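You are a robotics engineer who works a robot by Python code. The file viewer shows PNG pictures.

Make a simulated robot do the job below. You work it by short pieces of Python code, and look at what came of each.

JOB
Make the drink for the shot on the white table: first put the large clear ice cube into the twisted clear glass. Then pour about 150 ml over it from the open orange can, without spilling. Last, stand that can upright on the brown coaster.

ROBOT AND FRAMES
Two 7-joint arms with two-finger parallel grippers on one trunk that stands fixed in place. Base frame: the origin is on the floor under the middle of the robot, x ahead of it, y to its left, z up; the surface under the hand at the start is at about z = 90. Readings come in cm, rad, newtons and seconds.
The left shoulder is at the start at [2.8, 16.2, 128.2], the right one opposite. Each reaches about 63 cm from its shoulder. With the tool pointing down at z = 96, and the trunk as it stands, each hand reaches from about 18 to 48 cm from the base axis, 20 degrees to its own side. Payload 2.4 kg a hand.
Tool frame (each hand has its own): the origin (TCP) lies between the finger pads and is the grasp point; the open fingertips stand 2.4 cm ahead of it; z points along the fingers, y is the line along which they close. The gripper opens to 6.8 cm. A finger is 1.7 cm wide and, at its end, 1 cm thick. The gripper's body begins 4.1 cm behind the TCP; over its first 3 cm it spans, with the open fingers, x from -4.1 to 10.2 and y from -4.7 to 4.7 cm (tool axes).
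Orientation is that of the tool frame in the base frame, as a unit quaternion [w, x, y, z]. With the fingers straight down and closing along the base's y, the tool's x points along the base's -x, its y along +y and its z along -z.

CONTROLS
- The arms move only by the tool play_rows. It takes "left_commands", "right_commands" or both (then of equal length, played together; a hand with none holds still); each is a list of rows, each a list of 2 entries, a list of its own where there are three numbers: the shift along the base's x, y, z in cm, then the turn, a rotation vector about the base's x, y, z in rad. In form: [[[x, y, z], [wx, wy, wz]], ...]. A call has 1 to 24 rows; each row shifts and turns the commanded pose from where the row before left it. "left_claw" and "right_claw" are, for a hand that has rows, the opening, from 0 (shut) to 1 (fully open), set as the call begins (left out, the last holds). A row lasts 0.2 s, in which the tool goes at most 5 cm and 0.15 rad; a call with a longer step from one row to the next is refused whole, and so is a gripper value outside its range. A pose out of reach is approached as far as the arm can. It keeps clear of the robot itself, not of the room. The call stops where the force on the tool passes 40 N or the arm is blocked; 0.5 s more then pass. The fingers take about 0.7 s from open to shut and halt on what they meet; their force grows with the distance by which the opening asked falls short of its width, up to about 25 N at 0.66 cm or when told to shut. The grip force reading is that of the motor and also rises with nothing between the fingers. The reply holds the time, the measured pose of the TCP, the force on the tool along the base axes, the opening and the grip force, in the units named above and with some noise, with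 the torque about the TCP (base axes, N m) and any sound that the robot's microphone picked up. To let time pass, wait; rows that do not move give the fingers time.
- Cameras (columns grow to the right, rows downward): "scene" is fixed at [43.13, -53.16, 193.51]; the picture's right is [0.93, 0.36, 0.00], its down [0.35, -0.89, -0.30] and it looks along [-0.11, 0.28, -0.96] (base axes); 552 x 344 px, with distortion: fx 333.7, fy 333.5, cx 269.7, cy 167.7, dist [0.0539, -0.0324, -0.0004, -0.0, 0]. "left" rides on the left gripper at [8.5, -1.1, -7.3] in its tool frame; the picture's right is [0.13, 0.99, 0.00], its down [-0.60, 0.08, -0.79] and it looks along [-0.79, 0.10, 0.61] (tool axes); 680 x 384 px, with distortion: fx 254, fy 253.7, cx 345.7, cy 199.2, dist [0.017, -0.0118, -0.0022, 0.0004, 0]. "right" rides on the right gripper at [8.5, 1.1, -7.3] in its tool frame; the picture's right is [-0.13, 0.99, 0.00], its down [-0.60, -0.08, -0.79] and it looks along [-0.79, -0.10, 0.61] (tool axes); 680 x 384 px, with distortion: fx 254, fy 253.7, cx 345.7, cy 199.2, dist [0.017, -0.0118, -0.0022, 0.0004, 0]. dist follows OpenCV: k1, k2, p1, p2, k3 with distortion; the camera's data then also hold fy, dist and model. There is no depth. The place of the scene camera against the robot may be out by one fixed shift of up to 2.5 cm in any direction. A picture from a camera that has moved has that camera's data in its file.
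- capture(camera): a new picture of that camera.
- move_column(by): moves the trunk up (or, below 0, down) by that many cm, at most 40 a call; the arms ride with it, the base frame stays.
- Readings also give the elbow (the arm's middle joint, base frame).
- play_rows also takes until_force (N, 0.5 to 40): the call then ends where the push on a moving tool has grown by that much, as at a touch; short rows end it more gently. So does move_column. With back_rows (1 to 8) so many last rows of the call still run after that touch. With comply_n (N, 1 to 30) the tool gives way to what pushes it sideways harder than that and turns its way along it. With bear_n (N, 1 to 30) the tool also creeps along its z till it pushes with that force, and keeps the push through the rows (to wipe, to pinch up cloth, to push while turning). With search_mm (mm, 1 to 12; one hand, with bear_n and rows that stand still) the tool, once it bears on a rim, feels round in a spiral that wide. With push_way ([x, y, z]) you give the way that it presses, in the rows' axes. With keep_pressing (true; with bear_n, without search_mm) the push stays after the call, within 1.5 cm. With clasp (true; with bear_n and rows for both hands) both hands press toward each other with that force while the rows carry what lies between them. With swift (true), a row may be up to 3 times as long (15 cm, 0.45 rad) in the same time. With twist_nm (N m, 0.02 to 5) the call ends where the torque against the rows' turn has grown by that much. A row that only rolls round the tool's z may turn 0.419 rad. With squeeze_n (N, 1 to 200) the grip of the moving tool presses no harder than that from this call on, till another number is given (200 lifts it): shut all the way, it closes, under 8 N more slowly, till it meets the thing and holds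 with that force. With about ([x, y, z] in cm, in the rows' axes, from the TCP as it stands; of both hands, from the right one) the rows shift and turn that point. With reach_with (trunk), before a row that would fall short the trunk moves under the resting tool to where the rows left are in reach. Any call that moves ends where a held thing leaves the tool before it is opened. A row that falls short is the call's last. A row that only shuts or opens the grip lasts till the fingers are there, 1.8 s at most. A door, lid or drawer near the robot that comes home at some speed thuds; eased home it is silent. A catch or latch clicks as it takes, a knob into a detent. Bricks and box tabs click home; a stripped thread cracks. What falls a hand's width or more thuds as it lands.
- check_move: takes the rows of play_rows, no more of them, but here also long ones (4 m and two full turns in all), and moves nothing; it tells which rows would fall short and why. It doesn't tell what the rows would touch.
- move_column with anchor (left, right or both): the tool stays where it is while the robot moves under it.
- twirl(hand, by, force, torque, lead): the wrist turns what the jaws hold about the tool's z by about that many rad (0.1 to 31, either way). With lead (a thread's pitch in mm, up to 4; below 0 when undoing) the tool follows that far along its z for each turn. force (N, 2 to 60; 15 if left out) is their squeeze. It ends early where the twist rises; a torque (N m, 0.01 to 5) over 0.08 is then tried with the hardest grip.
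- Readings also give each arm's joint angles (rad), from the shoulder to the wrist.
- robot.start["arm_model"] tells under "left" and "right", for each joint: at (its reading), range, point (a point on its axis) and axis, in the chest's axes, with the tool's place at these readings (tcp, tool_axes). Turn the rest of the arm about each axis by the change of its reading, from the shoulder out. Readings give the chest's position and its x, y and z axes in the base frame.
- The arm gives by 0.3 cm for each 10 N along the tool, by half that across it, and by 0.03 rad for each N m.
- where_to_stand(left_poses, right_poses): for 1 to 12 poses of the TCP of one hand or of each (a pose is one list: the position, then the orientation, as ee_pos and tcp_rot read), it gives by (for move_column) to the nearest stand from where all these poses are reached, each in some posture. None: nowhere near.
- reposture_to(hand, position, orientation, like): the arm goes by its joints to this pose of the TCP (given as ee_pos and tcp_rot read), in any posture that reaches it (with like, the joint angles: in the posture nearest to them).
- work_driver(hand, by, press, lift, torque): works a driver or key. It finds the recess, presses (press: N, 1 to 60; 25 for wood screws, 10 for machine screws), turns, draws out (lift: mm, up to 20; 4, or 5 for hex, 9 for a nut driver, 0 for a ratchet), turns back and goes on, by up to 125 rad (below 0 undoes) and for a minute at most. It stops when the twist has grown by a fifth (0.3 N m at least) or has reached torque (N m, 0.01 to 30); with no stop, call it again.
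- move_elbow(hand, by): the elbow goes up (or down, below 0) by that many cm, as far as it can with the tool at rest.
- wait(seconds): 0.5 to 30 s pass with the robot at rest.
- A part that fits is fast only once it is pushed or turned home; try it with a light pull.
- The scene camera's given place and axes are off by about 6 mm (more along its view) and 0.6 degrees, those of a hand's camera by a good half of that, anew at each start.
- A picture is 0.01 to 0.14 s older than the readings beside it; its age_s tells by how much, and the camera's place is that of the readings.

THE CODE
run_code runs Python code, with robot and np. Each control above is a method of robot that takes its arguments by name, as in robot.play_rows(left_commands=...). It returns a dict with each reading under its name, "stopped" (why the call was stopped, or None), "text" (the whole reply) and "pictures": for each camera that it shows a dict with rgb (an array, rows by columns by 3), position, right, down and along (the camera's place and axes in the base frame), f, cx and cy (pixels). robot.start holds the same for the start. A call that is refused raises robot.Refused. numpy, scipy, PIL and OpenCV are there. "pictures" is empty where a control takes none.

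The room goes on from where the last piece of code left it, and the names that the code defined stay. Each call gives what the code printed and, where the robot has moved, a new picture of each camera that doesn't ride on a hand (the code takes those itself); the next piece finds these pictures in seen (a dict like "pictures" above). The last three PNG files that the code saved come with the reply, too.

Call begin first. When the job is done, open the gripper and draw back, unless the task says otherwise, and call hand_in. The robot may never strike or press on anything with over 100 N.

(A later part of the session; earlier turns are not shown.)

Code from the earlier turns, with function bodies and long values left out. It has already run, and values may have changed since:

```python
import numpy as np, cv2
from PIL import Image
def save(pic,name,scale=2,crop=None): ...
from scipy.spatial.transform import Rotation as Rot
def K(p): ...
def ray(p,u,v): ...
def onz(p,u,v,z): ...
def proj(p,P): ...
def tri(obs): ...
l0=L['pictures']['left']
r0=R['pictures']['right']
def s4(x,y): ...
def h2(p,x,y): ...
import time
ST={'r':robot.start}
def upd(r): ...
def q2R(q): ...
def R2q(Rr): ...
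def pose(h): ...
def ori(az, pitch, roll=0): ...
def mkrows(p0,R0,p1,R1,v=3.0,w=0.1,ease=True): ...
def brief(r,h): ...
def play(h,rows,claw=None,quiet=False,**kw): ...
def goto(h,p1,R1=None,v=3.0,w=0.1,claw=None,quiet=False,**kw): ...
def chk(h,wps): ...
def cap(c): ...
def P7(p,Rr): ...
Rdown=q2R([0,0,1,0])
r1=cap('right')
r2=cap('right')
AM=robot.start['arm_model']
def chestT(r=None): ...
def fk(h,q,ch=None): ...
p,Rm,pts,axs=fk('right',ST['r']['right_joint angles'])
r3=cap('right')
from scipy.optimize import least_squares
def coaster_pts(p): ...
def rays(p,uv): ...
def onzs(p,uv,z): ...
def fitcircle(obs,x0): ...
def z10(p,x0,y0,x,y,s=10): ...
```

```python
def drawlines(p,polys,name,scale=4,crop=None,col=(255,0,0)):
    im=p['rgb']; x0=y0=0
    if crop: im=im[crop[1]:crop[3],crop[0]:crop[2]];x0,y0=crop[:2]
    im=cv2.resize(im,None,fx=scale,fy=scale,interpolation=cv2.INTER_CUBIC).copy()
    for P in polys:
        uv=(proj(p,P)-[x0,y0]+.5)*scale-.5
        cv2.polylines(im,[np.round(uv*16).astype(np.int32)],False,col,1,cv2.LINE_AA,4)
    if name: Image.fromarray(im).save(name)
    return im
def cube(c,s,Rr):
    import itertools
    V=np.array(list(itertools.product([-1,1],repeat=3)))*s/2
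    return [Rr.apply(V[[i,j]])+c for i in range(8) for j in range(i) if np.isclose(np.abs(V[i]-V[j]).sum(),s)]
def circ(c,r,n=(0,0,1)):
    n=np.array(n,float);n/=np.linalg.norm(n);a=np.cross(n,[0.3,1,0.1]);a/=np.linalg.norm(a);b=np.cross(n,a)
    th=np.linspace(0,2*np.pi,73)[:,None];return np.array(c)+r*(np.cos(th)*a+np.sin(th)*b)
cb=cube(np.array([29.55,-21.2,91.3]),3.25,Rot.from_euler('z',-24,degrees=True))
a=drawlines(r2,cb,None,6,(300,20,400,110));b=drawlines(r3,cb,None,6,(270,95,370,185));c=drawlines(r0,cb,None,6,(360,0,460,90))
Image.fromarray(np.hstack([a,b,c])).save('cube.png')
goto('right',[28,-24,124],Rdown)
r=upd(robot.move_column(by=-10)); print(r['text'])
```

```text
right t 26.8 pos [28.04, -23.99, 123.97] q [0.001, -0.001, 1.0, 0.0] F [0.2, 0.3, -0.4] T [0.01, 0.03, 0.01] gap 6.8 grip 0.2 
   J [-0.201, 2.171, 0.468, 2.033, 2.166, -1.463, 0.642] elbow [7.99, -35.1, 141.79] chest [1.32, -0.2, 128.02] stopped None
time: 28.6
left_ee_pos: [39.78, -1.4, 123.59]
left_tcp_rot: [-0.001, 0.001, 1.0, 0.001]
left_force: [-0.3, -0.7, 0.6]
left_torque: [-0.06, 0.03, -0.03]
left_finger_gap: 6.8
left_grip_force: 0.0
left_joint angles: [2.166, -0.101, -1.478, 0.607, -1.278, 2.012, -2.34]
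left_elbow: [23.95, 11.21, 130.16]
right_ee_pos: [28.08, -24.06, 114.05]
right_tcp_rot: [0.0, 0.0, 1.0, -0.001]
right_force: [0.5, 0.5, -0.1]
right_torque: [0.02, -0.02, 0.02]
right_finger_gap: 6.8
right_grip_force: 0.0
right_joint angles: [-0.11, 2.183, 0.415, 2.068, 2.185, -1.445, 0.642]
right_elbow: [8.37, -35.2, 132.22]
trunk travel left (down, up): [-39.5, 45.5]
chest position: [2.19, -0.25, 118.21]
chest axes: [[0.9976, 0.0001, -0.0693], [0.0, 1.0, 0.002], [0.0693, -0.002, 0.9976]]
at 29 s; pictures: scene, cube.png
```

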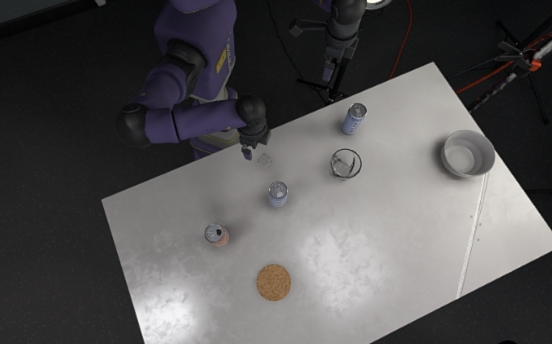

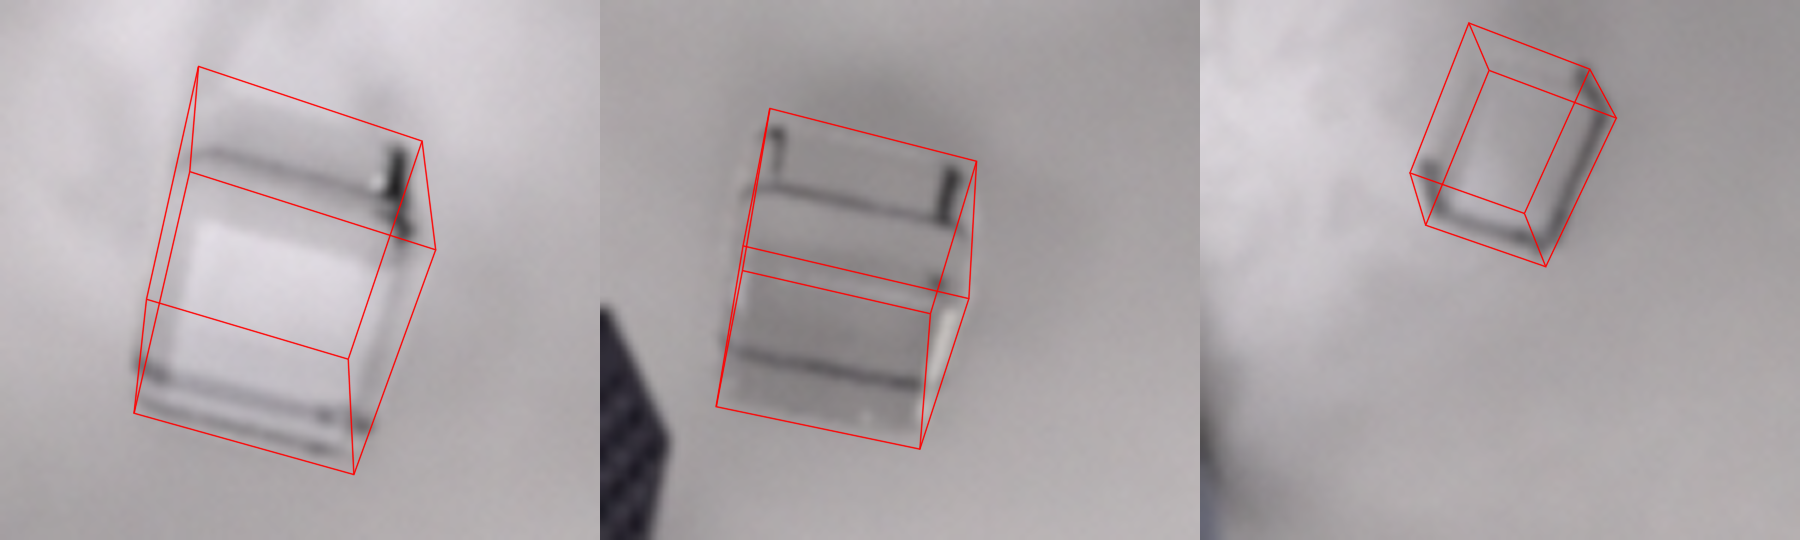

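```python
def chest_at(z):
    d=(128.2-z)/10; c=np.array([1.3+0.9*d,-0.25,z]); return c,Rot.from_euler('y',0.035+0.035*d).as_matrix()
def ik(h,p,Rr,q0,ch=None,it=80,center=0.02):
    lo,hi=np.array(AM[h]['range']).T; q=np.array(q0,float); Rt=Rr.as_matrix(); mid=(lo+hi)/2
    for k in range(it):
        t,Rm,pts,axs=fk(h,q,ch)
        e=np.concatenate([(np.array(p)-t)/20,Rot.from_matrix(Rt@Rm.T).as_rotvec()])
        J=np.vstack([np.cross(axs,t-pts).T/20,axs.T])
        Ji=J.T@np.linalg.inv(J@J.T+1e-3*np.eye(6))
        u=(q-mid)/(hi-lo)*2
        dq=Ji@e+(np.eye(7)-Ji@J)@(-center*10*u**5)*(k<it-10)
        dq*=min(1,0.4/(np.abs(dq).max()+1e-9))
        q=np.clip(q+dq,lo+.02,hi-.02)
    t,Rm,pts,axs=fk(h,q,ch)
    return q,np.linalg.norm(t-p),np.linalg.norm(Rot.from_matrix(Rt@Rm.T).as_rotvec()),pts
qn=ST['r']['right_joint angles']
for z in [118,112,106,100]:
  for pit in [85,80,75,70,60]:
    out=[]
    for zz in (96,105):
        q,e,er,pts=ik('right',[53,-16,zz],ori(0,pit,180),qn,chest_at(z),it=50)
        out.append((round(e,1),round(er,2),q.round(1).tolist(),pts[3].round(0).tolist()))
    print(z,pit,*out)
for pit in [80,75,70,60]:
    print(pit,robot.where_to_stand(right_poses=[P7([53,-16,96],ori(0,pit,180)),P7([53,-16,105],ori(0,pit,180))])['text'],robot.where_to_stand(right_poses=[P7([53,-16,96],ori(0,pit,0)),P7([53,-16,105],ori(0,pit,0))])['text'])
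```

```text
118 85 (np.float64(11.8), np.float64(0.27), [-1.1, 2.5, 0.8, 1.0, 2.2, -1.0, 0.4], [24.0, -28.0, 124.0]) (np.float64(9.7), np.float64(0.22), [-1.1, 2.5, 1.0, 0.9, 2.1, -1.3, 0.4], [24.0, -28.0, 124.0])
118 80 (np.float64(16.1), np.float64(0.38), [-1.1, 2.5, 0.8, 0.8, 2.1, -1.0, 0.4], [24.0, -28.0, 124.0]) (np.float64(12.6), np.float64(0.31), [-1.1, 2.5, 1.0, 0.8, 2.0, -1.3, 0.4], [24.0, -28.0, 124.0])
118 75 (np.float64(14.0), np.float64(0.33), [-1.1, 2.5, 0.8, 1.0, 2.1, -0.9, 0.5], [24.0, -28.0, 124.0]) (np.float64(10.4), np.float64(0.25), [-1.1, 2.5, 1.0, 0.9, 1.9, -1.2, 0.4], [24.0, -28.0, 124.0])
118 70 (np.float64(12.4), np.float64(0.29), [-1.1, 2.5, 0.8, 1.1, 1.9, -0.8, 0.6], [24.0, -28.0, 124.0]) (np.float64(8.2), np.float64(0.2), [-1.1, 2.5, 1.0, 1.0, 1.9, -1.1, 0.5], [24.0, -28.0, 124.0])
118 60 (np.float64(10.0), np.float64(0.22), [-1.1, 2.5, 0.8, 1.2, 1.6, -0.6, 0.9], [24.0, -28.0, 124.0]) (np.float64(4.3), np.float64(0.1), [-1.1, 2.5, 1.0, 1.2, 1.6, -0.9, 0.7], [24.0, -28.0, 124.0])
112 85 (np.float64(16.3), np.float64(0.41), [-1.1, 2.5, 1.0, 0.6, 2.1, -1.3, 0.3], [25.0, -28.0, 118.0]) (np.float64(9.6), np.float64(0.22), [-1.1, 2.5, 1.2, 0.8, 1.9, -1.5, 0.4], [24.0, -28.0, 118.0])
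112 80 (np.float64(12.0), np.float64(0.29), [-1.1, 2.5, 1.0, 0.8, 2.0, -1.2, 0.4], [25.0, -28.0, 118.0]) (np.float64(12.2), np.float64(0.29), [-1.1, 2.5, 1.2, 0.7, 1.9, -1.5, 0.4], [24.0, -28.0, 118.0])
112 75 (np.float64(9.9), np.float64(0.24), [-1.1, 2.5, 1.0, 1.0, 1.9, -1.1, 0.5], [25.0, -28.0, 118.0]) (np.float64(9.6), np.float64(0.23), [-1.1, 2.5, 1.3, 0.8, 1.8, -1.4, 0.4], [24.0, -28.0, 118.0])
112 70 (np.float64(7.9), np.float64(0.19), [-1.1, 2.5, 1.0, 1.1, 1.8, -1.0, 0.6], [25.0, -28.0, 118.0]) (np.float64(7.2), np.float64(0.17), [-1.1, 2.5, 1.2, 1.0, 1.8, -1.3, 0.5], [24.0, -28.0, 118.0])
112 60 (np.float64(4.4), np.float64(0.1), [-1.1, 2.5, 0.9, 1.3, 1.6, -0.8, 0.8], [25.0, -28.0, 118.0]) (np.float64(3.0), np.float64(0.07), [-1.1, 2.5, 1.1, 1.2, 1.7, -1.1, 0.7], [24.0, -28.0, 119.0])
106 85 (np.float64(14.4), np.float64(0.36), [-1.1, 2.5, 1.2, 0.6, 2.0, -1.5, 0.3], [25.0, -28.0, 112.0]) (np.float64(11.2), np.float64(0.26), [-1.0, 2.5, 1.3, 0.8, 1.9, -1.7, 0.4], [24.0, -27.0, 114.0])
106 80 (np.float64(10.4), np.float64(0.25), [-1.1, 2.5, 1.2, 0.8, 1.9, -1.4, 0.4], [25.0, -28.0, 112.0]) (np.float64(16.2), np.float64(0.4), [-1.1, 2.5, 1.3, 0.5, 1.9, -1.7, 0.3], [25.0, -27.0, 113.0])
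106 75 (np.float64(8.0), np.float64(0.19), [-1.1, 2.5, 1.2, 0.9, 1.8, -1.3, 0.5], [25.0, -28.0, 112.0]) (np.float64(11.4), np.float64(0.27), [-1.1, 2.5, 1.3, 0.7, 1.8, -1.6, 0.4], [25.0, -27.0, 114.0])
106 70 (np.float64(5.6), np.float64(0.13), [-1.1, 2.5, 1.2, 1.0, 1.8, -1.2, 0.6], [25.0, -28.0, 112.0]) (np.float64(8.7), np.float64(0.21), [-1.0, 2.5, 1.3, 0.8, 1.8, -1.5, 0.4], [24.0, -27.0, 114.0])
106 60 (np.float64(2.0), np.float64(0.05), [-1.1, 2.5, 1.1, 1.3, 1.6, -1.0, 0.7], [25.0, -28.0, 113.0]) (np.float64(4.0), np.float64(0.1), [-1.0, 2.5, 1.2, 1.1, 1.7, -1.2, 0.6], [24.0, -28.0, 115.0])
100 85 (np.float64(16.1), np.float64(0.4), [-1.1, 2.5, 1.3, 0.5, 1.9, -1.7, 0.3], [26.0, -27.0, 106.0]) (np.float64(26.7), np.float64(0.31), [-1.1, 2.5, 1.1, 0.1, 2.0, -2.0, -0.7], [26.0, -28.0, 105.0])
100 80 (np.float64(11.4), np.float64(0.27), [-1.1, 2.5, 1.3, 0.7, 1.8, -1.6, 0.4], [26.0, -27.0, 107.0]) (np.float64(11.7), np.float64(0.28), [-0.9, 2.5, 1.4, 0.7, 1.9, -1.7, 0.4], [24.0, -27.0, 110.0])
100 75 (np.float64(8.8), np.float64(0.21), [-1.1, 2.5, 1.3, 0.8, 1.8, -1.5, 0.4], [25.0, -27.0, 107.0]) (np.float64(16.8), np.float64(0.41), [-0.9, 2.5, 1.4, 0.4, 1.8, -1.7, 0.2], [24.0, -27.0, 109.0])
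100 70 (np.float64(6.3), np.float64(0.15), [-1.0, 2.5, 1.3, 1.0, 1.8, -1.4, 0.5], [25.0, -28.0, 108.0]) (np.float64(12.1), np.float64(0.29), [-0.9, 2.5, 1.4, 0.7, 1.8, -1.6, 0.4], [24.0, -27.0, 110.0])
100 60 (np.float64(2.1), np.float64(0.05), [-1.0, 2.5, 1.2, 1.2, 1.7, -1.2, 0.7], [25.0, -28.0, 109.0]) (np.float64(6.8), np.float64(0.16), [-0.9, 2.5, 1.3, 0.9, 1.7, -1.4, 0.5], [24.0, -27.0, 111.0])
80 by: None by: None
75 by: None by: None
70 by: None by: None
60 by: -10.0 by: -10.0
at 29 s; pictures: scene
```

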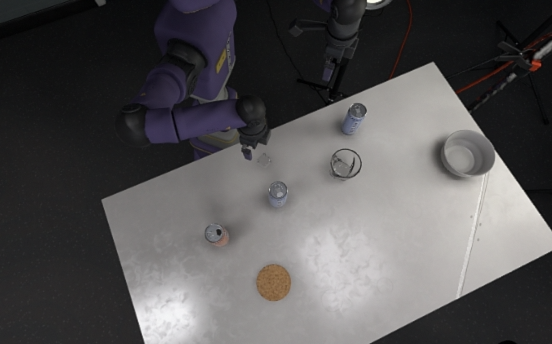

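```python
_M={h:dict(ax=np.array(AM[h]['axis'])/np.linalg.norm(AM[h]['axis'],axis=1)[:,None],pt=np.array(AM[h]['point']),at=np.array(AM[h]['at']),tcp=np.array(AM[h]['tcp']),T=np.array(AM[h]['tool_axes']).T) for h in AM}
for h in _M:
    _M[h]['K']=[np.array([[0,-a[2],a[1]],[a[2],0,-a[0]],[-a[1],a[0],0]]) for a in _M[h]['ax']]; _M[h]['K2']=[k@k for k in _M[h]['K']]
I3=np.eye(3)
def fk(h,q,ch=None):
    m=_M[h]; c,C=ch or chestT(); Rm=C; t=c; pts=np.zeros((7,3));axs=np.zeros((7,3))
    for i in range(7):
        p=m['pt'][i]; pts[i]=Rm@p+t; axs[i]=Rm@m['ax'][i]; d=q[i]-m['at'][i]
        Ri=I3+np.sin(d)*m['K'][i]+(1-np.cos(d))*m['K2'][i]
        Rm=Rm@Ri; t=pts[i]-Rm@p
    return Rm@m['tcp']+t,Rm@m['T'],pts,axs
def ik(h,p,Rr,q0,ch=None,wq=0.002,marg=0.04,elb=None):
    lo,hi=np.array(AM[h]['range']).T; lo=lo+marg;hi=hi-marg; Rt=Rr.as_matrix(); q0=np.clip(q0,lo+1e-3,hi-1e-3); p=np.array(p,float); ch=ch or chestT()
    def f(q):
        t,Rm,pts,axs=fk(h,q,ch)
        return np.concatenate([(t-p)/20,cv2.Rodrigues(Rm@Rt.T)[0][:,0],wq*(q-q0)])
    def J(q):
        t,Rm,pts,axs=fk(h,q,ch)
        return np.vstack([np.cross(axs,t-pts).T/20,axs.T,wq*np.eye(7)])
    s=least_squares(f,q0,J,bounds=(lo,hi),max_nfev=60)
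    return s.x,round(float(np.linalg.norm(s.fun[:3])*20),1),round(float(np.linalg.norm(s.fun[3:6])),2),fk(h,s.x,ch)[2]
rng=np.random.default_rng(0)
def allik(h,p,Rr,ch=None,n=16,show=True):
    lo,hi=np.array(AM[h]['range']).T; out=[]
    for i in range(n):
        q,e,er,pts=ik(h,p,Rr,rng.uniform(lo,hi),ch)
        if e<0.3 and er<0.02: out.append((q,pts[3]))
    out.sort(key=lambda a:a[0][0])
    if show:
        for q,e in out: print('   ',q.round(2).tolist(),e.round(0).tolist())
    return out
t=time.time()
for pit in (60,70):
    print('glass',pit); allik('right',[53,-16,96],ori(0,pit,180),chest_at(108))
print('ice'); allik('right',[29.5,-21.2,93],ori(-22,75,180),chest_at(108))
print('can'); allik('right',[25.8,-49,96],ori(-55,15,0),chest_at(108))
print('coaster'); allik('right',[45,-54.3,96],ori(-42,15,0),chest_at(108))
print(time.time()-t)
```

```text
glass 60
    [1.18, 0.26, -0.41, 1.27, 0.43, -1.71, 0.3] [26.0, -21.0, 99.0]
    [1.35, 0.48, -0.86, 1.27, 0.82, -1.54, 0.53] [26.0, -26.0, 103.0]
    [1.38, 0.5, -0.92, 1.27, 0.86, -1.51, 0.55] [26.0, -26.0, 103.0]
    [1.57, 0.59, -1.29, 1.27, -2.04, 1.35, -2.48] [26.0, -27.0, 107.0]
    [1.88, 0.59, -1.82, 1.27, -1.72, 1.09, -2.39] [26.0, -27.0, 112.0]
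    [2.11, 0.49, -2.27, 1.27, -1.4, 0.84, -2.39] [25.0, -26.0, 116.0]
    [2.22, 0.38, -2.53, 1.27, 1.99, -0.69, 0.68] [25.0, -24.0, 118.0]
glass 70
    [1.28, 0.06, -0.11, 1.01, 0.13, -1.83, 0.07] [28.0, -17.0, 101.0]
    [1.39, 0.32, -0.69, 1.01, 0.73, -1.7, 0.36] [28.0, -22.0, 103.0]
    [1.4, 0.33, -0.73, 1.01, 0.76, -1.69, 0.37] [28.0, -22.0, 104.0]
    [1.43, -0.36, 0.8, 1.01, 2.32, 1.66, 2.76] [27.0, -9.0, 104.0]
    [2.09, -0.36, 2.34, 1.01, 1.05, 1.0, 2.68] [26.0, -9.0, 116.0]
    [2.09, -0.36, 2.35, 1.01, -2.09, -1.0, -0.46] [26.0, -9.0, 116.0]
    [2.15, -0.3, 2.53, 1.01, 0.86, 0.93, 2.74] [26.0, -11.0, 117.0]
ice
    [-0.32, 2.31, 0.25, 2.42, 1.54, -0.89, 1.6] [14.0, -33.0, 122.0]
    [-0.27, 2.53, 0.12, 2.42, -1.54, 0.66, -1.54] [14.0, -30.0, 125.0]
    [-0.27, 2.53, 0.12, 2.42, 1.6, -0.66, 1.6] [14.0, -30.0, 125.0]
    [1.56, 1.29, -1.39, 2.42, 1.34, -1.62, 1.5] [14.0, -38.0, 107.0]
    [1.61, 1.29, -1.44, 2.42, 1.35, -1.61, 1.5] [14.0, -38.0, 108.0]
    [1.78, 1.29, -1.63, 2.42, 1.36, -1.56, 1.51] [14.0, -38.0, 109.0]
    [2.42, 1.2, -2.35, 2.42, -1.72, 1.33, -1.59] [14.0, -38.0, 114.0]
    [2.57, 1.13, -2.53, 2.42, 1.45, -1.23, 1.57] [14.0, -37.0, 116.0]
can
    [-1.11, 0.99, 1.01, 2.27, -0.06, -1.14, -1.61] [-5.0, -37.0, 103.0]
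    [0.54, -0.01, 1.21, 2.27, 0.09, -1.18, 2.65] [16.0, -18.0, 87.0]
    [1.43, -0.08, 1.79, 2.27, 0.07, -1.26, 1.64] [28.0, -17.0, 102.0]
    [1.64, -0.02, 1.92, 2.27, 0.05, -1.27, 1.39] [29.0, -18.0, 106.0]
    [1.82, 0.06, 2.03, 2.27, 0.03, -1.28, 1.17] [28.0, -20.0, 110.0]
    [1.84, 2.1, -2.04, 2.27, -0.07, -1.15, -1.48] [-5.0, -38.0, 105.0]
    [2.9, 0.79, 2.28, 2.27, -0.08, -1.25, -0.18] [11.0, -35.0, 122.0]
coaster
    [0.56, 1.12, -0.25, 1.27, 0.13, -0.66, -2.1] [12.0, -37.0, 99.0]
    [0.59, 1.17, -0.35, 1.27, 0.13, -0.66, -2.02] [12.0, -38.0, 100.0]
    [0.84, 0.37, 0.8, 1.26, 0.01, -0.74, 2.82] [21.0, -27.0, 93.0]
    [0.93, 1.32, -0.93, 1.27, 0.12, -0.63, -1.7] [12.0, -39.0, 104.0]
    [1.13, 1.34, -1.21, 1.27, 0.12, -0.63, -1.6] [12.0, -39.0, 105.0]
    [1.28, 0.16, 1.4, 1.26, -0.08, -0.72, 2.04] [26.0, -22.0, 99.0]
    [1.28, 1.35, -1.41, 1.27, 0.11, -0.62, -1.53] [12.0, -39.0, 105.0]
    [1.41, 0.14, 1.57, 1.26, -0.1, -0.71, 1.83] [27.0, -22.0, 102.0]
    [1.79, 1.33, -2.07, 1.27, 0.1, -0.61, -1.32] [13.0, -39.0, 108.0]
2.124523401260376
at 29 s; pictures: none, as the robot has not moved
```

```python
chk('right',[([26,-44,115],Rdown),([24,-48,113],Rdown),([15,-46,108],Rdown)])
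goto('right',[27,-42,115],Rdown)
c1=cap('right'); save(c1,'c1.png')
goto('right',[24,-51,112],Rdown)
c2=cap('right'); save(c2,'c2.png')
```

```text
every row is in reach
right t 31.5 pos [27.07, -42.16, 114.95] q [0.0, -0.001, 1.0, 0.001] F [-0.4, 0.0, -0.3] T [-0.01, 0.02, -0.04] gap 6.8 grip 0.0 
   J [0.192, 1.864, 0.113, 1.529, 1.861, -1.815, -0.009] elbow [5.37, -39.02, 125.57] chest [2.07, -0.36, 118.12] stopped None
right t 33.8 pos [24.04, -50.8, 111.9] q [0.0, 0.0, 1.0, 0.001] F [0.2, 0.5, 0.2] T [0.01, -0.02, -0.03] gap 6.8 grip 0.0 
   J [0.339, 1.803, -0.133, 1.196, 1.73, -1.784, -0.405] elbow [4.58, -39.53, 123.87] chest [2.05, -0.4, 118.09] stopped None
at 34 s; pictures: scene, c1.png, c2.png
```

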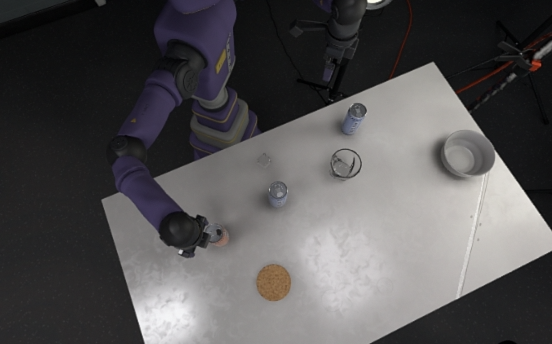

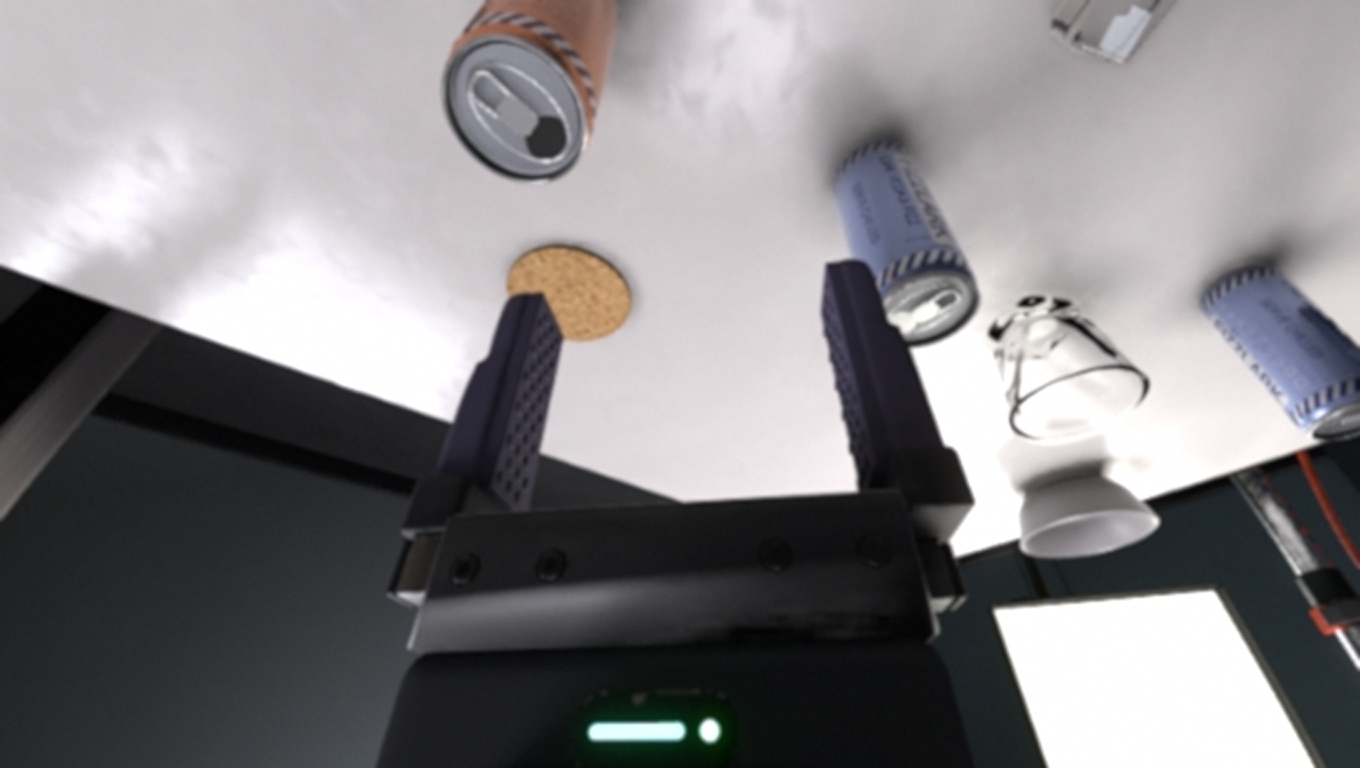

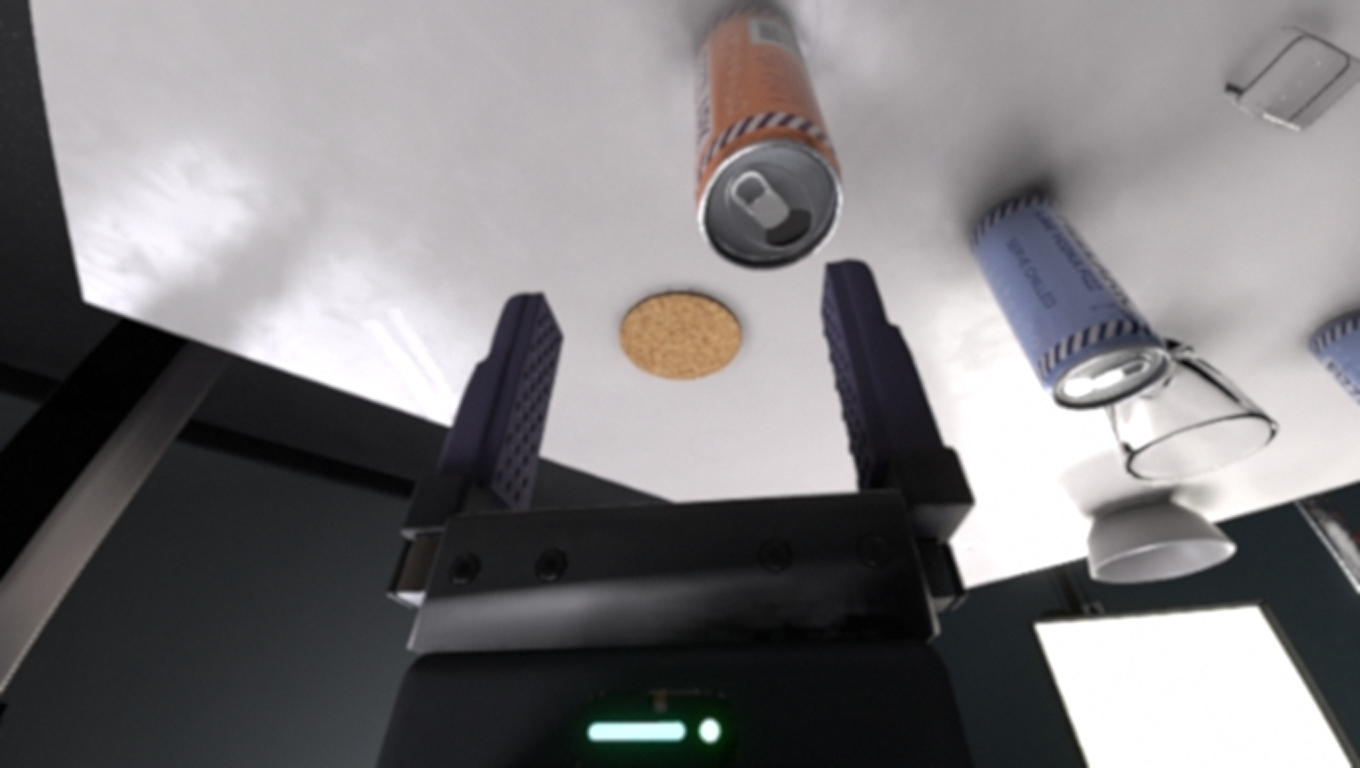

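```python
def H(pts,s=2,x0=0,y0=0): return (np.array(pts,float)+.5)/s-.5+[x0,y0]
o1=H([(444,88),(460,50),(492,35),(540,50),(575,88),(589,135),(572,168),(535,182),(490,166),(456,128)])
o2=H([(698,212),(715,168),(770,141),(820,155),(843,200),(825,243),(768,268),(720,253)])
o0=H([(113,250),(140,200),(190,185),(270,210),(330,280),(345,345),(325,390),(280,410),(200,385),(135,315)],5,150,0)
print('can top',fitcircle([(c1,o1),(c2,o2),(r0,o0)],[26,-48.5,103,2.5]))
g1=H([(1010,420),(1025,395),(1060,375),(1110,366),(1140,372),(1147,386),(1130,410),(1090,430),(1040,440)])
g2=H([(1128,467),(1150,443),(1200,422),(1250,415),(1276,427),(1262,447),(1210,470),(1150,480)])
g0=H([(168,340),(195,270),(250,235),(310,228),(400,255),(470,320),(512,410),(508,490),(465,550),(390,572),(290,545),(205,460)],6,190,0)
print('glass rim',fitcircle([(c1,g1),(c2,g2),(l0,g0)],[53,-16,98,4.4]))
print('hole',tri([h2(c1,546,137),h2(c2,789,227),z10(r0,150,0,288,340,5)]))
print('tab hole',tri([h2(c1,486,90),h2(c2,750,188),z10(r0,150,0,185,270,5)]))
save(c1,'c1z.png',8,(200,0,320,100));save(c2,'c2z.png',7,(330,0,440,145))
```

```text
can top (array([ 26.18, -48.29, 102.74,   2.53]), np.float64(1.38))
glass rim (array([ 53.11, -15.86,  98.95,   4.5 ]), np.float64(1.11))
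hole (array([ 27.09, -47.57, 102.55]), [np.float64(0.15), np.float64(0.08), np.float64(0.07)])
tab hole (array([ 25.22, -48.98, 102.73]), [np.float64(0.17), np.float64(0.08), np.float64(0.1)])
at 34 s; pictures: c1z.png, c2z.png
```

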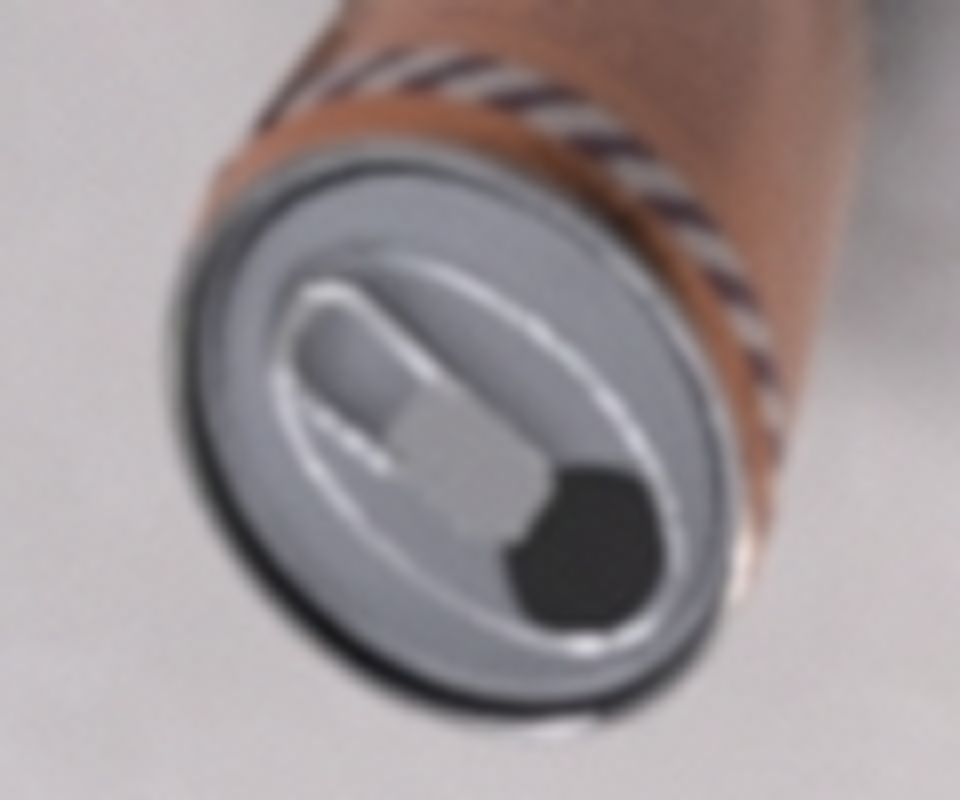

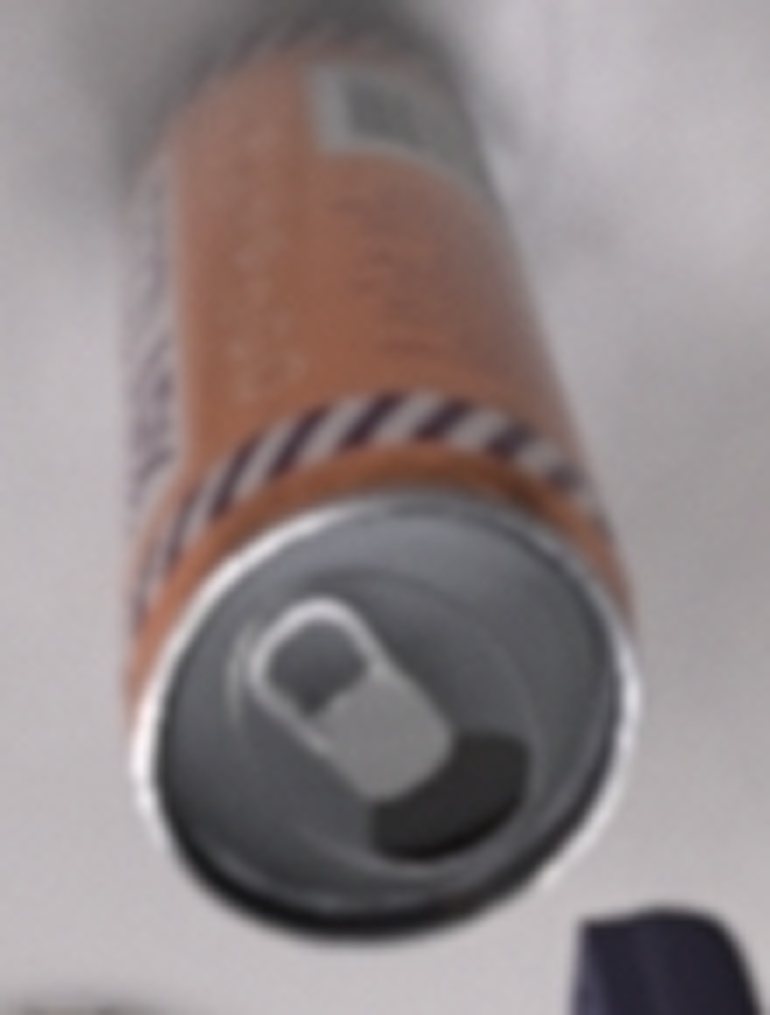

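```python
goto('right',[27,-38,124],Rdown)
qc=np.array(ST['r']['right_joint angles'])
tp=[33,-28,122];tR=ori(-10,65,0)
q,e,er,pts=ik('right',tp,tR,[1.7,1.0,-1.7,2.0,1.4,-1.6,-1.9]);print(q.round(2),e,er,pts[3])
for s in np.linspace(0,1,9):
    t,Rm,pts,axs=fk('right',qc+(q-qc)*s);print(t.round(0),'elbow',pts[3].round(0),'wrist',pts[5].round(0),'cam',(t+Rm@[8.5,1.1,-7.3]).round(0))
qlike=q
```

```text
right t 36.7 pos [27.01, -38.2, 124.17] q [0.0, -0.001, 1.0, 0.002] F [0.5, 0.7, -0.1] T [0.0, 0.03, 0.06] gap 6.8 grip 0.1 
   J [0.096, 2.232, 0.18, 1.386, 2.21, -1.852, -0.042] elbow [5.72, -34.75, 133.12] chest [2.07, -0.33, 118.14] stopped None
[ 2.15  1.23 -1.35  1.89  1.64 -1.9  -2.32] 0.0 0.0 [ 12.29077642 -37.98144575 123.66195892]
[ 26. -38. 124.] elbow [  6. -35. 133.] wrist [ 26. -38. 141.] cam [ 18. -37. 132.]
[ 24. -41. 122.] elbow [  3. -37. 130.] wrist [ 23. -41. 139.] cam [ 15. -42. 129.]
[ 22. -42. 120.] elbow [  1. -38. 127.] wrist [ 21. -44. 136.] cam [ 14. -46. 126.]
[ 23. -41. 117.] elbow [  1. -39. 124.] wrist [ 21. -44. 133.] cam [ 16. -48. 122.]
[ 25. -40. 115.] elbow [  3. -40. 121.] wrist [ 22. -43. 131.] cam [ 20. -49. 120.]
[ 27. -37. 115.] elbow [  5. -40. 120.] wrist [ 24. -41. 131.] cam [ 26. -47. 120.]
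[ 30. -34. 116.] elbow [  8. -40. 120.] wrist [ 26. -37. 132.] cam [ 32. -43. 123.]
[ 32. -31. 119.] elbow [ 10. -39. 121.] wrist [ 27. -32. 134.] cam [ 36. -37. 127.]
[ 33. -28. 122.] elbow [ 12. -38. 124.] wrist [ 26. -27. 137.] cam [ 37. -30. 132.]
at 37 s; pictures: scene
```

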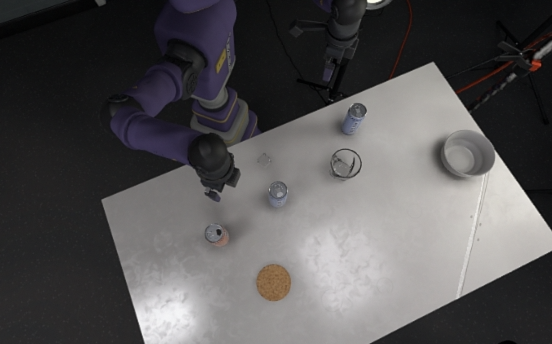

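```python
r=upd(robot.reposture_to(hand='right',position=tp,orientation=R2q(tR),like=[float(x) for x in qlike])); brief(r,'right')
g3=cap('right'); save(g3,'g3.png')
```

```text
right t 40.1 pos [32.99, -27.92, 122.03] q [0.02, 0.973, -0.083, 0.213] F [0.5, -0.5, 0.1] T [0.03, 0.03, 0.05] gap 6.8 grip 0.0 
   J [2.159, 1.241, -1.346, 1.915, 1.648, -1.904, -2.309] elbow [12.17, -38.26, 123.81] chest [2.14, -0.13, 118.36] stopped None
at 40 s; pictures: scene, g3.png
```

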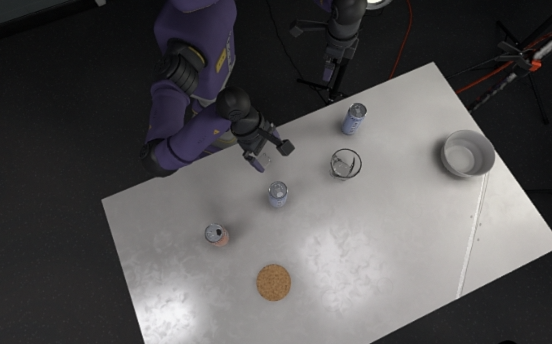

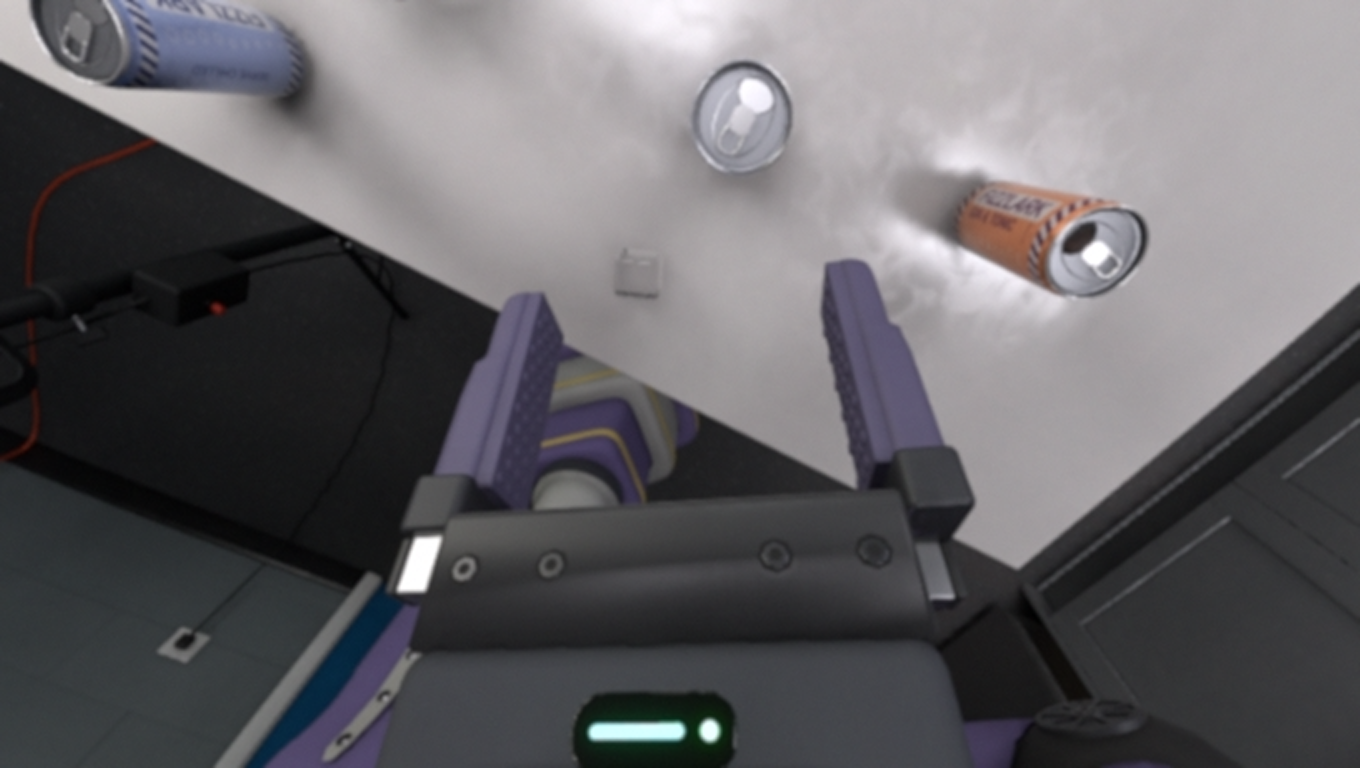

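```python
r=upd(robot.move_column(by=-7)); brief(r,'right'); brief(r,'left')
for pit in (75,70,65):
    print(pit); chk('right',[([45,-18,112],ori(0,pit)),([52.5,-15.9,105],ori(0,pit)),([52.5,-15.9,96.5],ori(0,pit))])
goto('right',[46,-20,113],ori(0,50))
g4=cap('right'); save(g4,'g4.png')
goto('right',[51,-16,107],ori(0,60))
g5=cap('right'); save(g5,'g5.png')
```

```text
right t 41.5 pos [32.93, -27.87, 114.95] q [0.018, 0.973, -0.086, 0.214] F [-0.4, -0.6, -0.3] T [0.0, 0.0, -0.02] gap 6.8 grip 0.0 
   J [1.951, 1.227, -1.021, 1.946, 1.616, -2.018, -2.281] elbow [13.91, -37.85, 115.41] chest [2.98, -0.3, 111.27] stopped None
left t 41.5 pos [39.68, -1.39, 116.63] q [-0.001, 0.001, 1.0, 0.001] F [-0.4, -0.4, -0.6] T [-0.01, 0.0, -0.01] gap 6.8 grip 0.1 
   J [2.19, -0.042, -1.435, 0.749, -1.274, 2.012, -2.248] elbow [25.02, 12.78, 123.28] chest [2.98, -0.3, 111.27] stopped None
75
every row is in reach
70
every row is in reach
65
every row is in reach
right t 43.8 pos [46.0, -20.11, 113.18] q [0.002, 0.94, 0.002, 0.342] F [-0.7, -0.7, -0.2] T [-0.03, -0.02, 0.0] gap 6.8 grip 0.1 
   J [1.843, 0.895, -1.173, 1.728, 1.244, -1.592, -2.384] elbow [20.98, -33.47, 114.99] chest [3.17, -0.15, 111.18] stopped None
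right t 45.4 pos [50.97, -16.0, 106.89] q [-0.002, 0.966, 0.0, 0.258] F [-0.4, 0.6, -0.7] T [-0.02, 0.0, 0.01] gap 6.8 grip 0.1 
   J [1.756, 0.62, -1.257, 1.365, 1.213, -1.539, -2.447] elbow [24.98, -28.27, 113.59] chest [3.22, -0.11, 111.18] stopped None
at 45 s; pictures: scene, g4.png, g5.png
```

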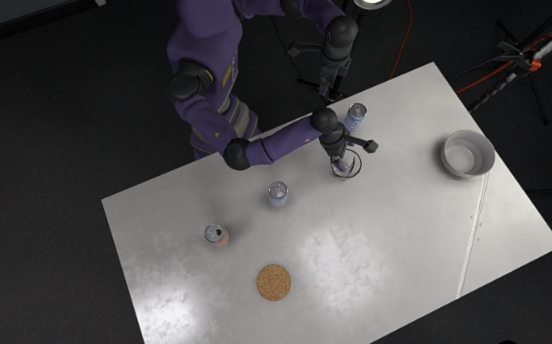

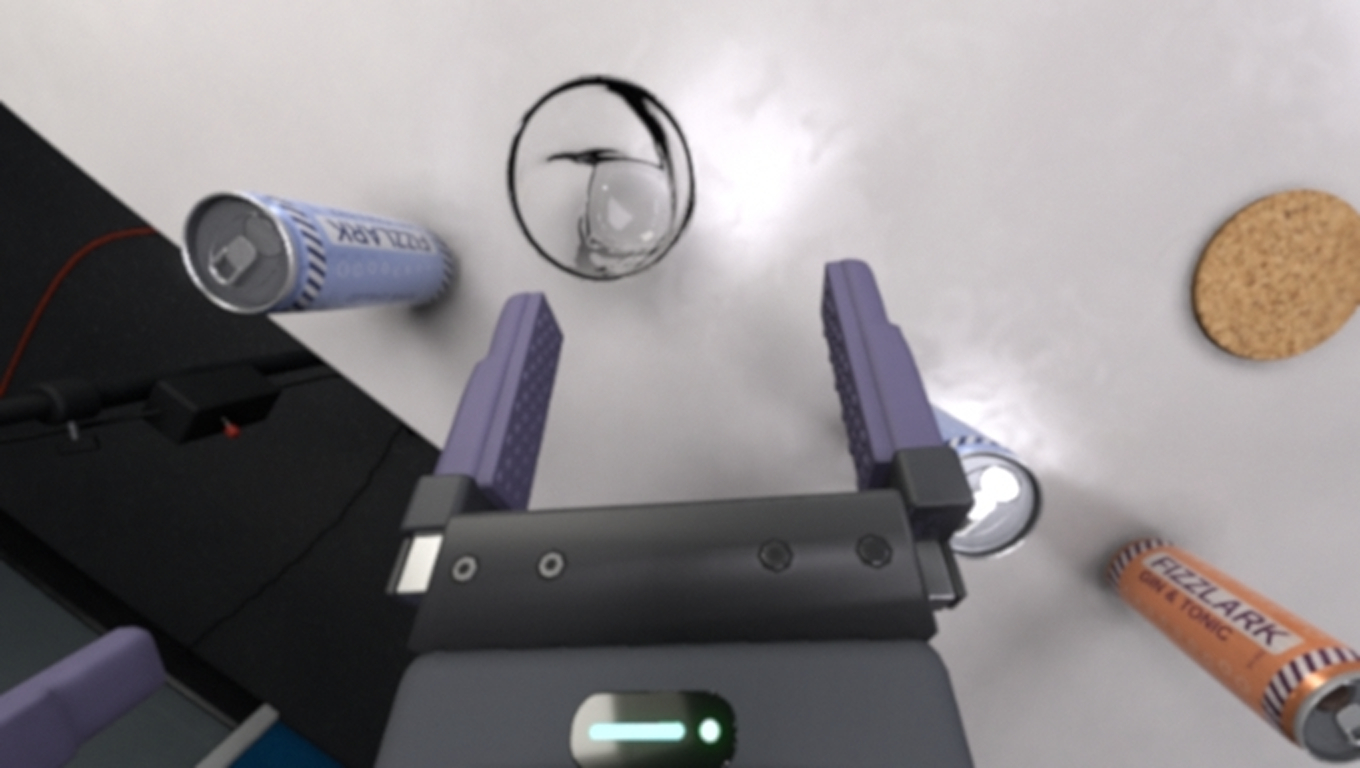

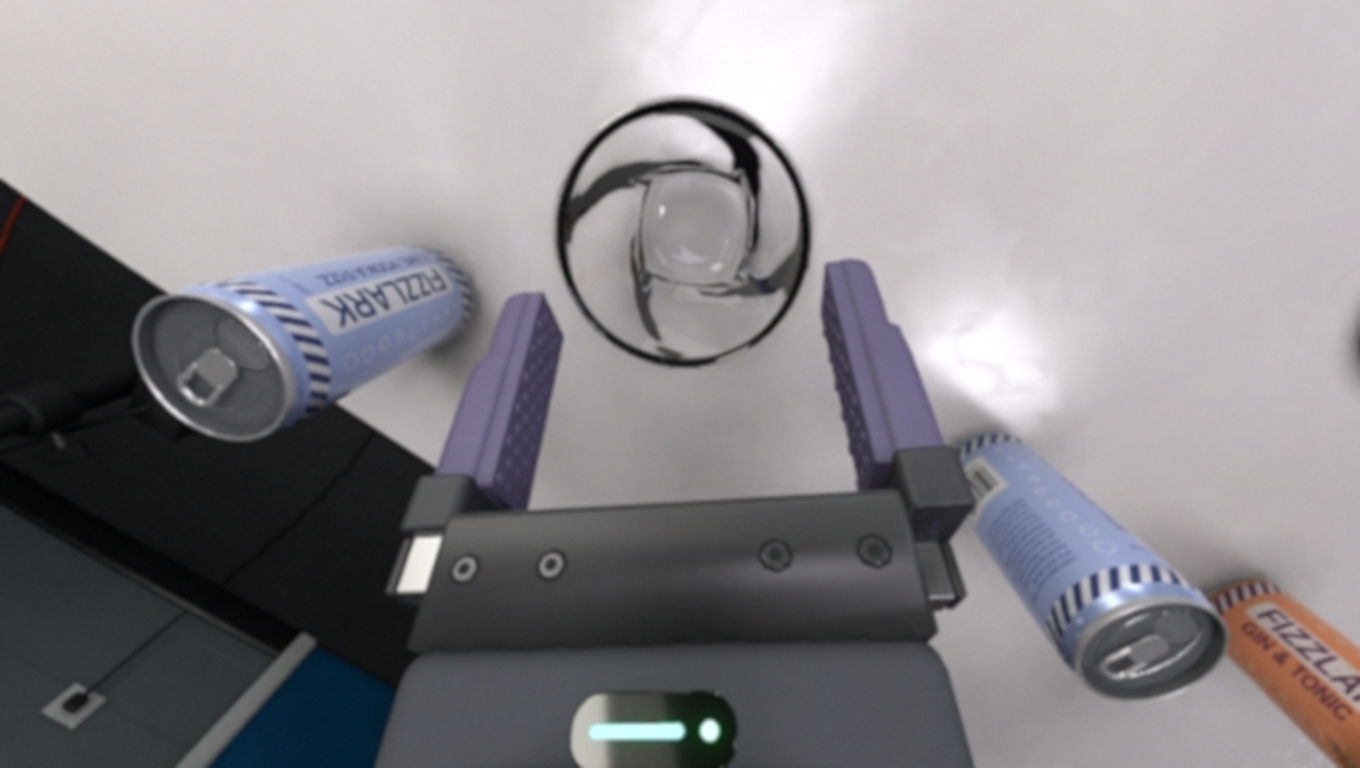

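```python
from scipy.ndimage import map_coordinates
def rimpts(p,c,r,span=0.5,thr=25,n=72):
    g=p['rgb'].astype(float).mean(2); out=[]
    for th in np.linspace(0,2*np.pi,n,endpoint=False):
        rr=np.linspace(r-span,r+span,41)
        uv=proj(p,np.array(c)+rr[:,None]*[np.cos(th),np.sin(th),0])
        if uv.min()<1 or uv[:,0].max()>g.shape[1]-2 or uv[:,1].max()>g.shape[0]-2: continue
        v=map_coordinates(g,[uv[:,1],uv[:,0]],order=3,prefilter=False); i=v.argmin()
        if min(v[0],v[-1])-v[i]>thr: out.append(uv[i])
    return np.array(out)
gc=[53.1,-15.86,98.95]
obs=[(p,rimpts(p,gc,4.45,.7)) for p in (g4,g5,l0)]
print([len(o[1]) for o in obs])
print(fitcircle(obs[:2],gc+[4.4]),fitcircle(obs,gc+[4.4]),fitcircle(obs+[(c1,g1),(c2,g2)],gc+[4.4]))
print('blue1',tri([h2(g3,743,116),h2(g5,1150,648),h2(r1,560,230),h2(r0,699,254)]))
print('blue2',tri([h2(g4,240,253),h2(g5,213,368),h2(r1,1085,356),h2(l0,687,163)]))
print('orange',tri([h2(g3,1097,251),h2(c2,770,204),h2(c1,517,108)]))
print('coaster',fitcircle([(p,coaster_pts(p)) for p in (r0,r1,r2,r3)],[45,-55,90,5]), onzs(g4,H([(1194,285),(1260,360),(1305,190)]),90.1))
print('glass floor corners',[tri([h2(g4,*a),h2(g5,*b)]) for a,b in [((594,165),(648,180)),((664,168),(742,175)),((660,245),(740,282))]])
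print('ice g3',onz(g3,*H([638,273]),91.3))
```

```text
[59, 56, 65]
(array([ 53.  , -15.33,  98.98,   4.3 ]), np.float64(0.52)) (array([ 52.98, -15.41,  99.19,   4.28]), np.float64(1.39)) (array([ 52.98, -15.41,  99.1 ,   4.3 ]), np.float64(1.6))
blue1 (array([ 37.61, -31.17, 102.83]), [np.float64(0.15), np.float64(0.18), np.float64(0.18), np.float64(0.15)])
blue2 (array([ 51.12,  -0.39, 102.99]), [np.float64(0.09), np.float64(0.13), np.float64(0.2), np.float64(0.2)])
orange (array([ 25.86, -48.15, 102.74]), [np.float64(0.24), np.float64(0.08), np.float64(0.18)])
coaster (array([ 45.04, -54.26,  90.12,   4.76]), np.float64(0.52)) [[ 44.91541439 -48.85249916  90.1       ]
 [ 39.92583329 -53.17036486  90.1       ]
 [ 49.77339546 -54.46673728  90.1       ]]
glass floor corners [(array([ 55.4 , -13.54,  92.36]), [np.float64(0.07), np.float64(0.07)]), (array([ 55.07, -17.68,  91.31]), [np.float64(0.08), np.float64(0.08)]), (array([ 50.51, -17.2 ,  93.25]), [np.float64(0.09), np.float64(0.09)])]
ice g3 [ 29.42764418 -20.68007625  91.3       ]
at 45 s; pictures: none, as the robot has not moved
```

```python
def corr(p,x):
    B=np.stack([p['right'],p['down'],p['along']],1)
    U,_,Vt=np.linalg.svd(B);B=U@Vt
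    B2=B@Rot.from_rotvec(x[3:6]).as_matrix(); q=dict(p)
    q['position']=np.array(p['position'])+B@x[:3]; q['right'],q['down'],q['along']=B2.T
    return q
th_=np.linspace(0,2*np.pi,360,endpoint=False)
def circres(p,uv,c,r):
    # residual in px (approx) through the plane
    P=onzs(p,uv,c[2]); d=P[:,:2]-c[:2]; a=np.arctan2(d[:,1],d[:,0])
    Q=lambda a: proj(p,np.stack([c[0]+r*np.cos(a),c[1]+r*np.sin(a),c[2]+0*a],1))
    q0=Q(a);t=Q(a+.01)-q0;t/=np.linalg.norm(t,axis=1)[:,None];e=uv-q0
    return e[:,0]*t[:,1]-e[:,1]*t[:,0]
circs={'glass':([53,-15.6,99,4.3],[(g4,obs[0][1][::5]),(g5,obs[1][1][::5]),(c1,g1),(c2,g2)]),
 'orange':([26,-48,102.8,2.5],[(c1,o1),(c2,o2),(r0,o0),(g3,H([(1047,262),(1065,222),(1115,204),(1140,215),(1149,240),(1128,280),(1085,298),(1058,288)]))]),
 'blue1':([37.6,-31.2,102.8,2.5],[(g3,H([(692,122),(708,78),(746,59),(780,75),(793,112),(778,155),(738,174),(706,158)])),(g5,H([(1074,660),(1098,615),(1160,596),(1210,605),(1227,635),(1200,678),(1140,698),(1090,688)])),(r1,H([(510,222),(522,195),(555,186),(595,205),(610,238),(596,264),(568,272),(528,256)])),(r0,H([(920,635),(945,590),(1000,572),(1060,590),(1080,635),(1055,690),(995,710),(940,688)],5,150,0))]),
 'blue2':([51.1,-.4,102.9,2.5],[(g4,H([(182,235),(195,202),(228,191),(275,215),(297,265),(285,302),(255,314),(205,290)])),(g5,H([(133,345),(150,305),(185,293),(260,320),(294,385),(280,428),(240,442),(165,410)]))]),
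 'coaster':([45,-54.2,90,4.8],[(p,coaster_pts(p)[::12]) for p in (r0,r1,r2,r3,c2)]+[(g4,H([(1193,285),(1205,245),(1250,202),(1305,190),(1345,200),(1205,330),(1260,360),(1310,345)]))])}
ptsobs=[(r0,1238,353),(r1,1285,363),(r2,1306,484),(r3,1247,537)]
names=list(circs)
def f(x):
    res=[x[:3]/0.25,x[3:6]/0.005]
    for i,n in enumerate(names):
        c=x[6+4*i:10+4*i]
        for p,uv in circs[n][1]: res.append(circres(corr(p,x),uv,c[:3],c[3])/2)
    for p,u,v in ptsobs: res.append(proj(corr(p,x),x[-3:])[0]-H([u,v]))
    return np.concatenate(res)
x0=np.concatenate([np.zeros(6)]+[circs[n][0] for n in names]+[[72,34.9,89.6]])
s=least_squares(f,x0,loss='soft_l1'); XR=s.x[:6].copy()
print(s.x[:6].round(4),np.sqrt(np.mean(s.fun**2)))
for i,n in enumerate(names): print(n,s.x[6+4*i:10+4*i].round(2))
print(s.x[-3:])
cr=lambda p: corr(p,XR)
print('ice',onz(cr(g3),*H([638,273]),91.3),onz(cr(r2),*proj(r2,[29.55,-21.2,91.3])[0],91.3),onz(cr(r3),*proj(r3,[29.55,-21.2,91.3])[0],91.3))
p,Rr=pose('right')
fing=[p+Rr.apply(np.array([[.85,s*3.4,-3],[.85,s*3.4,2.4],[-.85,s*3.4,2.4],[-.85,s*3.4,-3]])) for s in (-1,1)]
a=drawlines(g5,fing,None,4,(200,110,500,280));b=drawlines(cr(g5),fing,None,4,(200,110,500,280))
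Image.fromarray(np.vstack([a,b])).save('fing.png')
```

```text
[ 0.1706 -0.0454 -0.3217 -0.0016  0.0004 -0.001 ] 0.47616718777914835
glass [ 53.09 -15.52  99.08   4.35]
orange [ 25.9  -48.06 103.05   2.51]
blue1 [ 37.62 -31.17 103.07   2.53]
blue2 [ 51.14  -0.43 103.28   2.58]
coaster [ 45.01 -54.17  90.22   4.87]
[71.90448985 35.06695004 89.61920304]
ice [ 29.4339077  -20.83723438  91.3       ] [ 29.40537285 -21.01062969  91.3       ] [ 29.472598   -21.04591364  91.3       ]
at 45 s; pictures: fing.png
```

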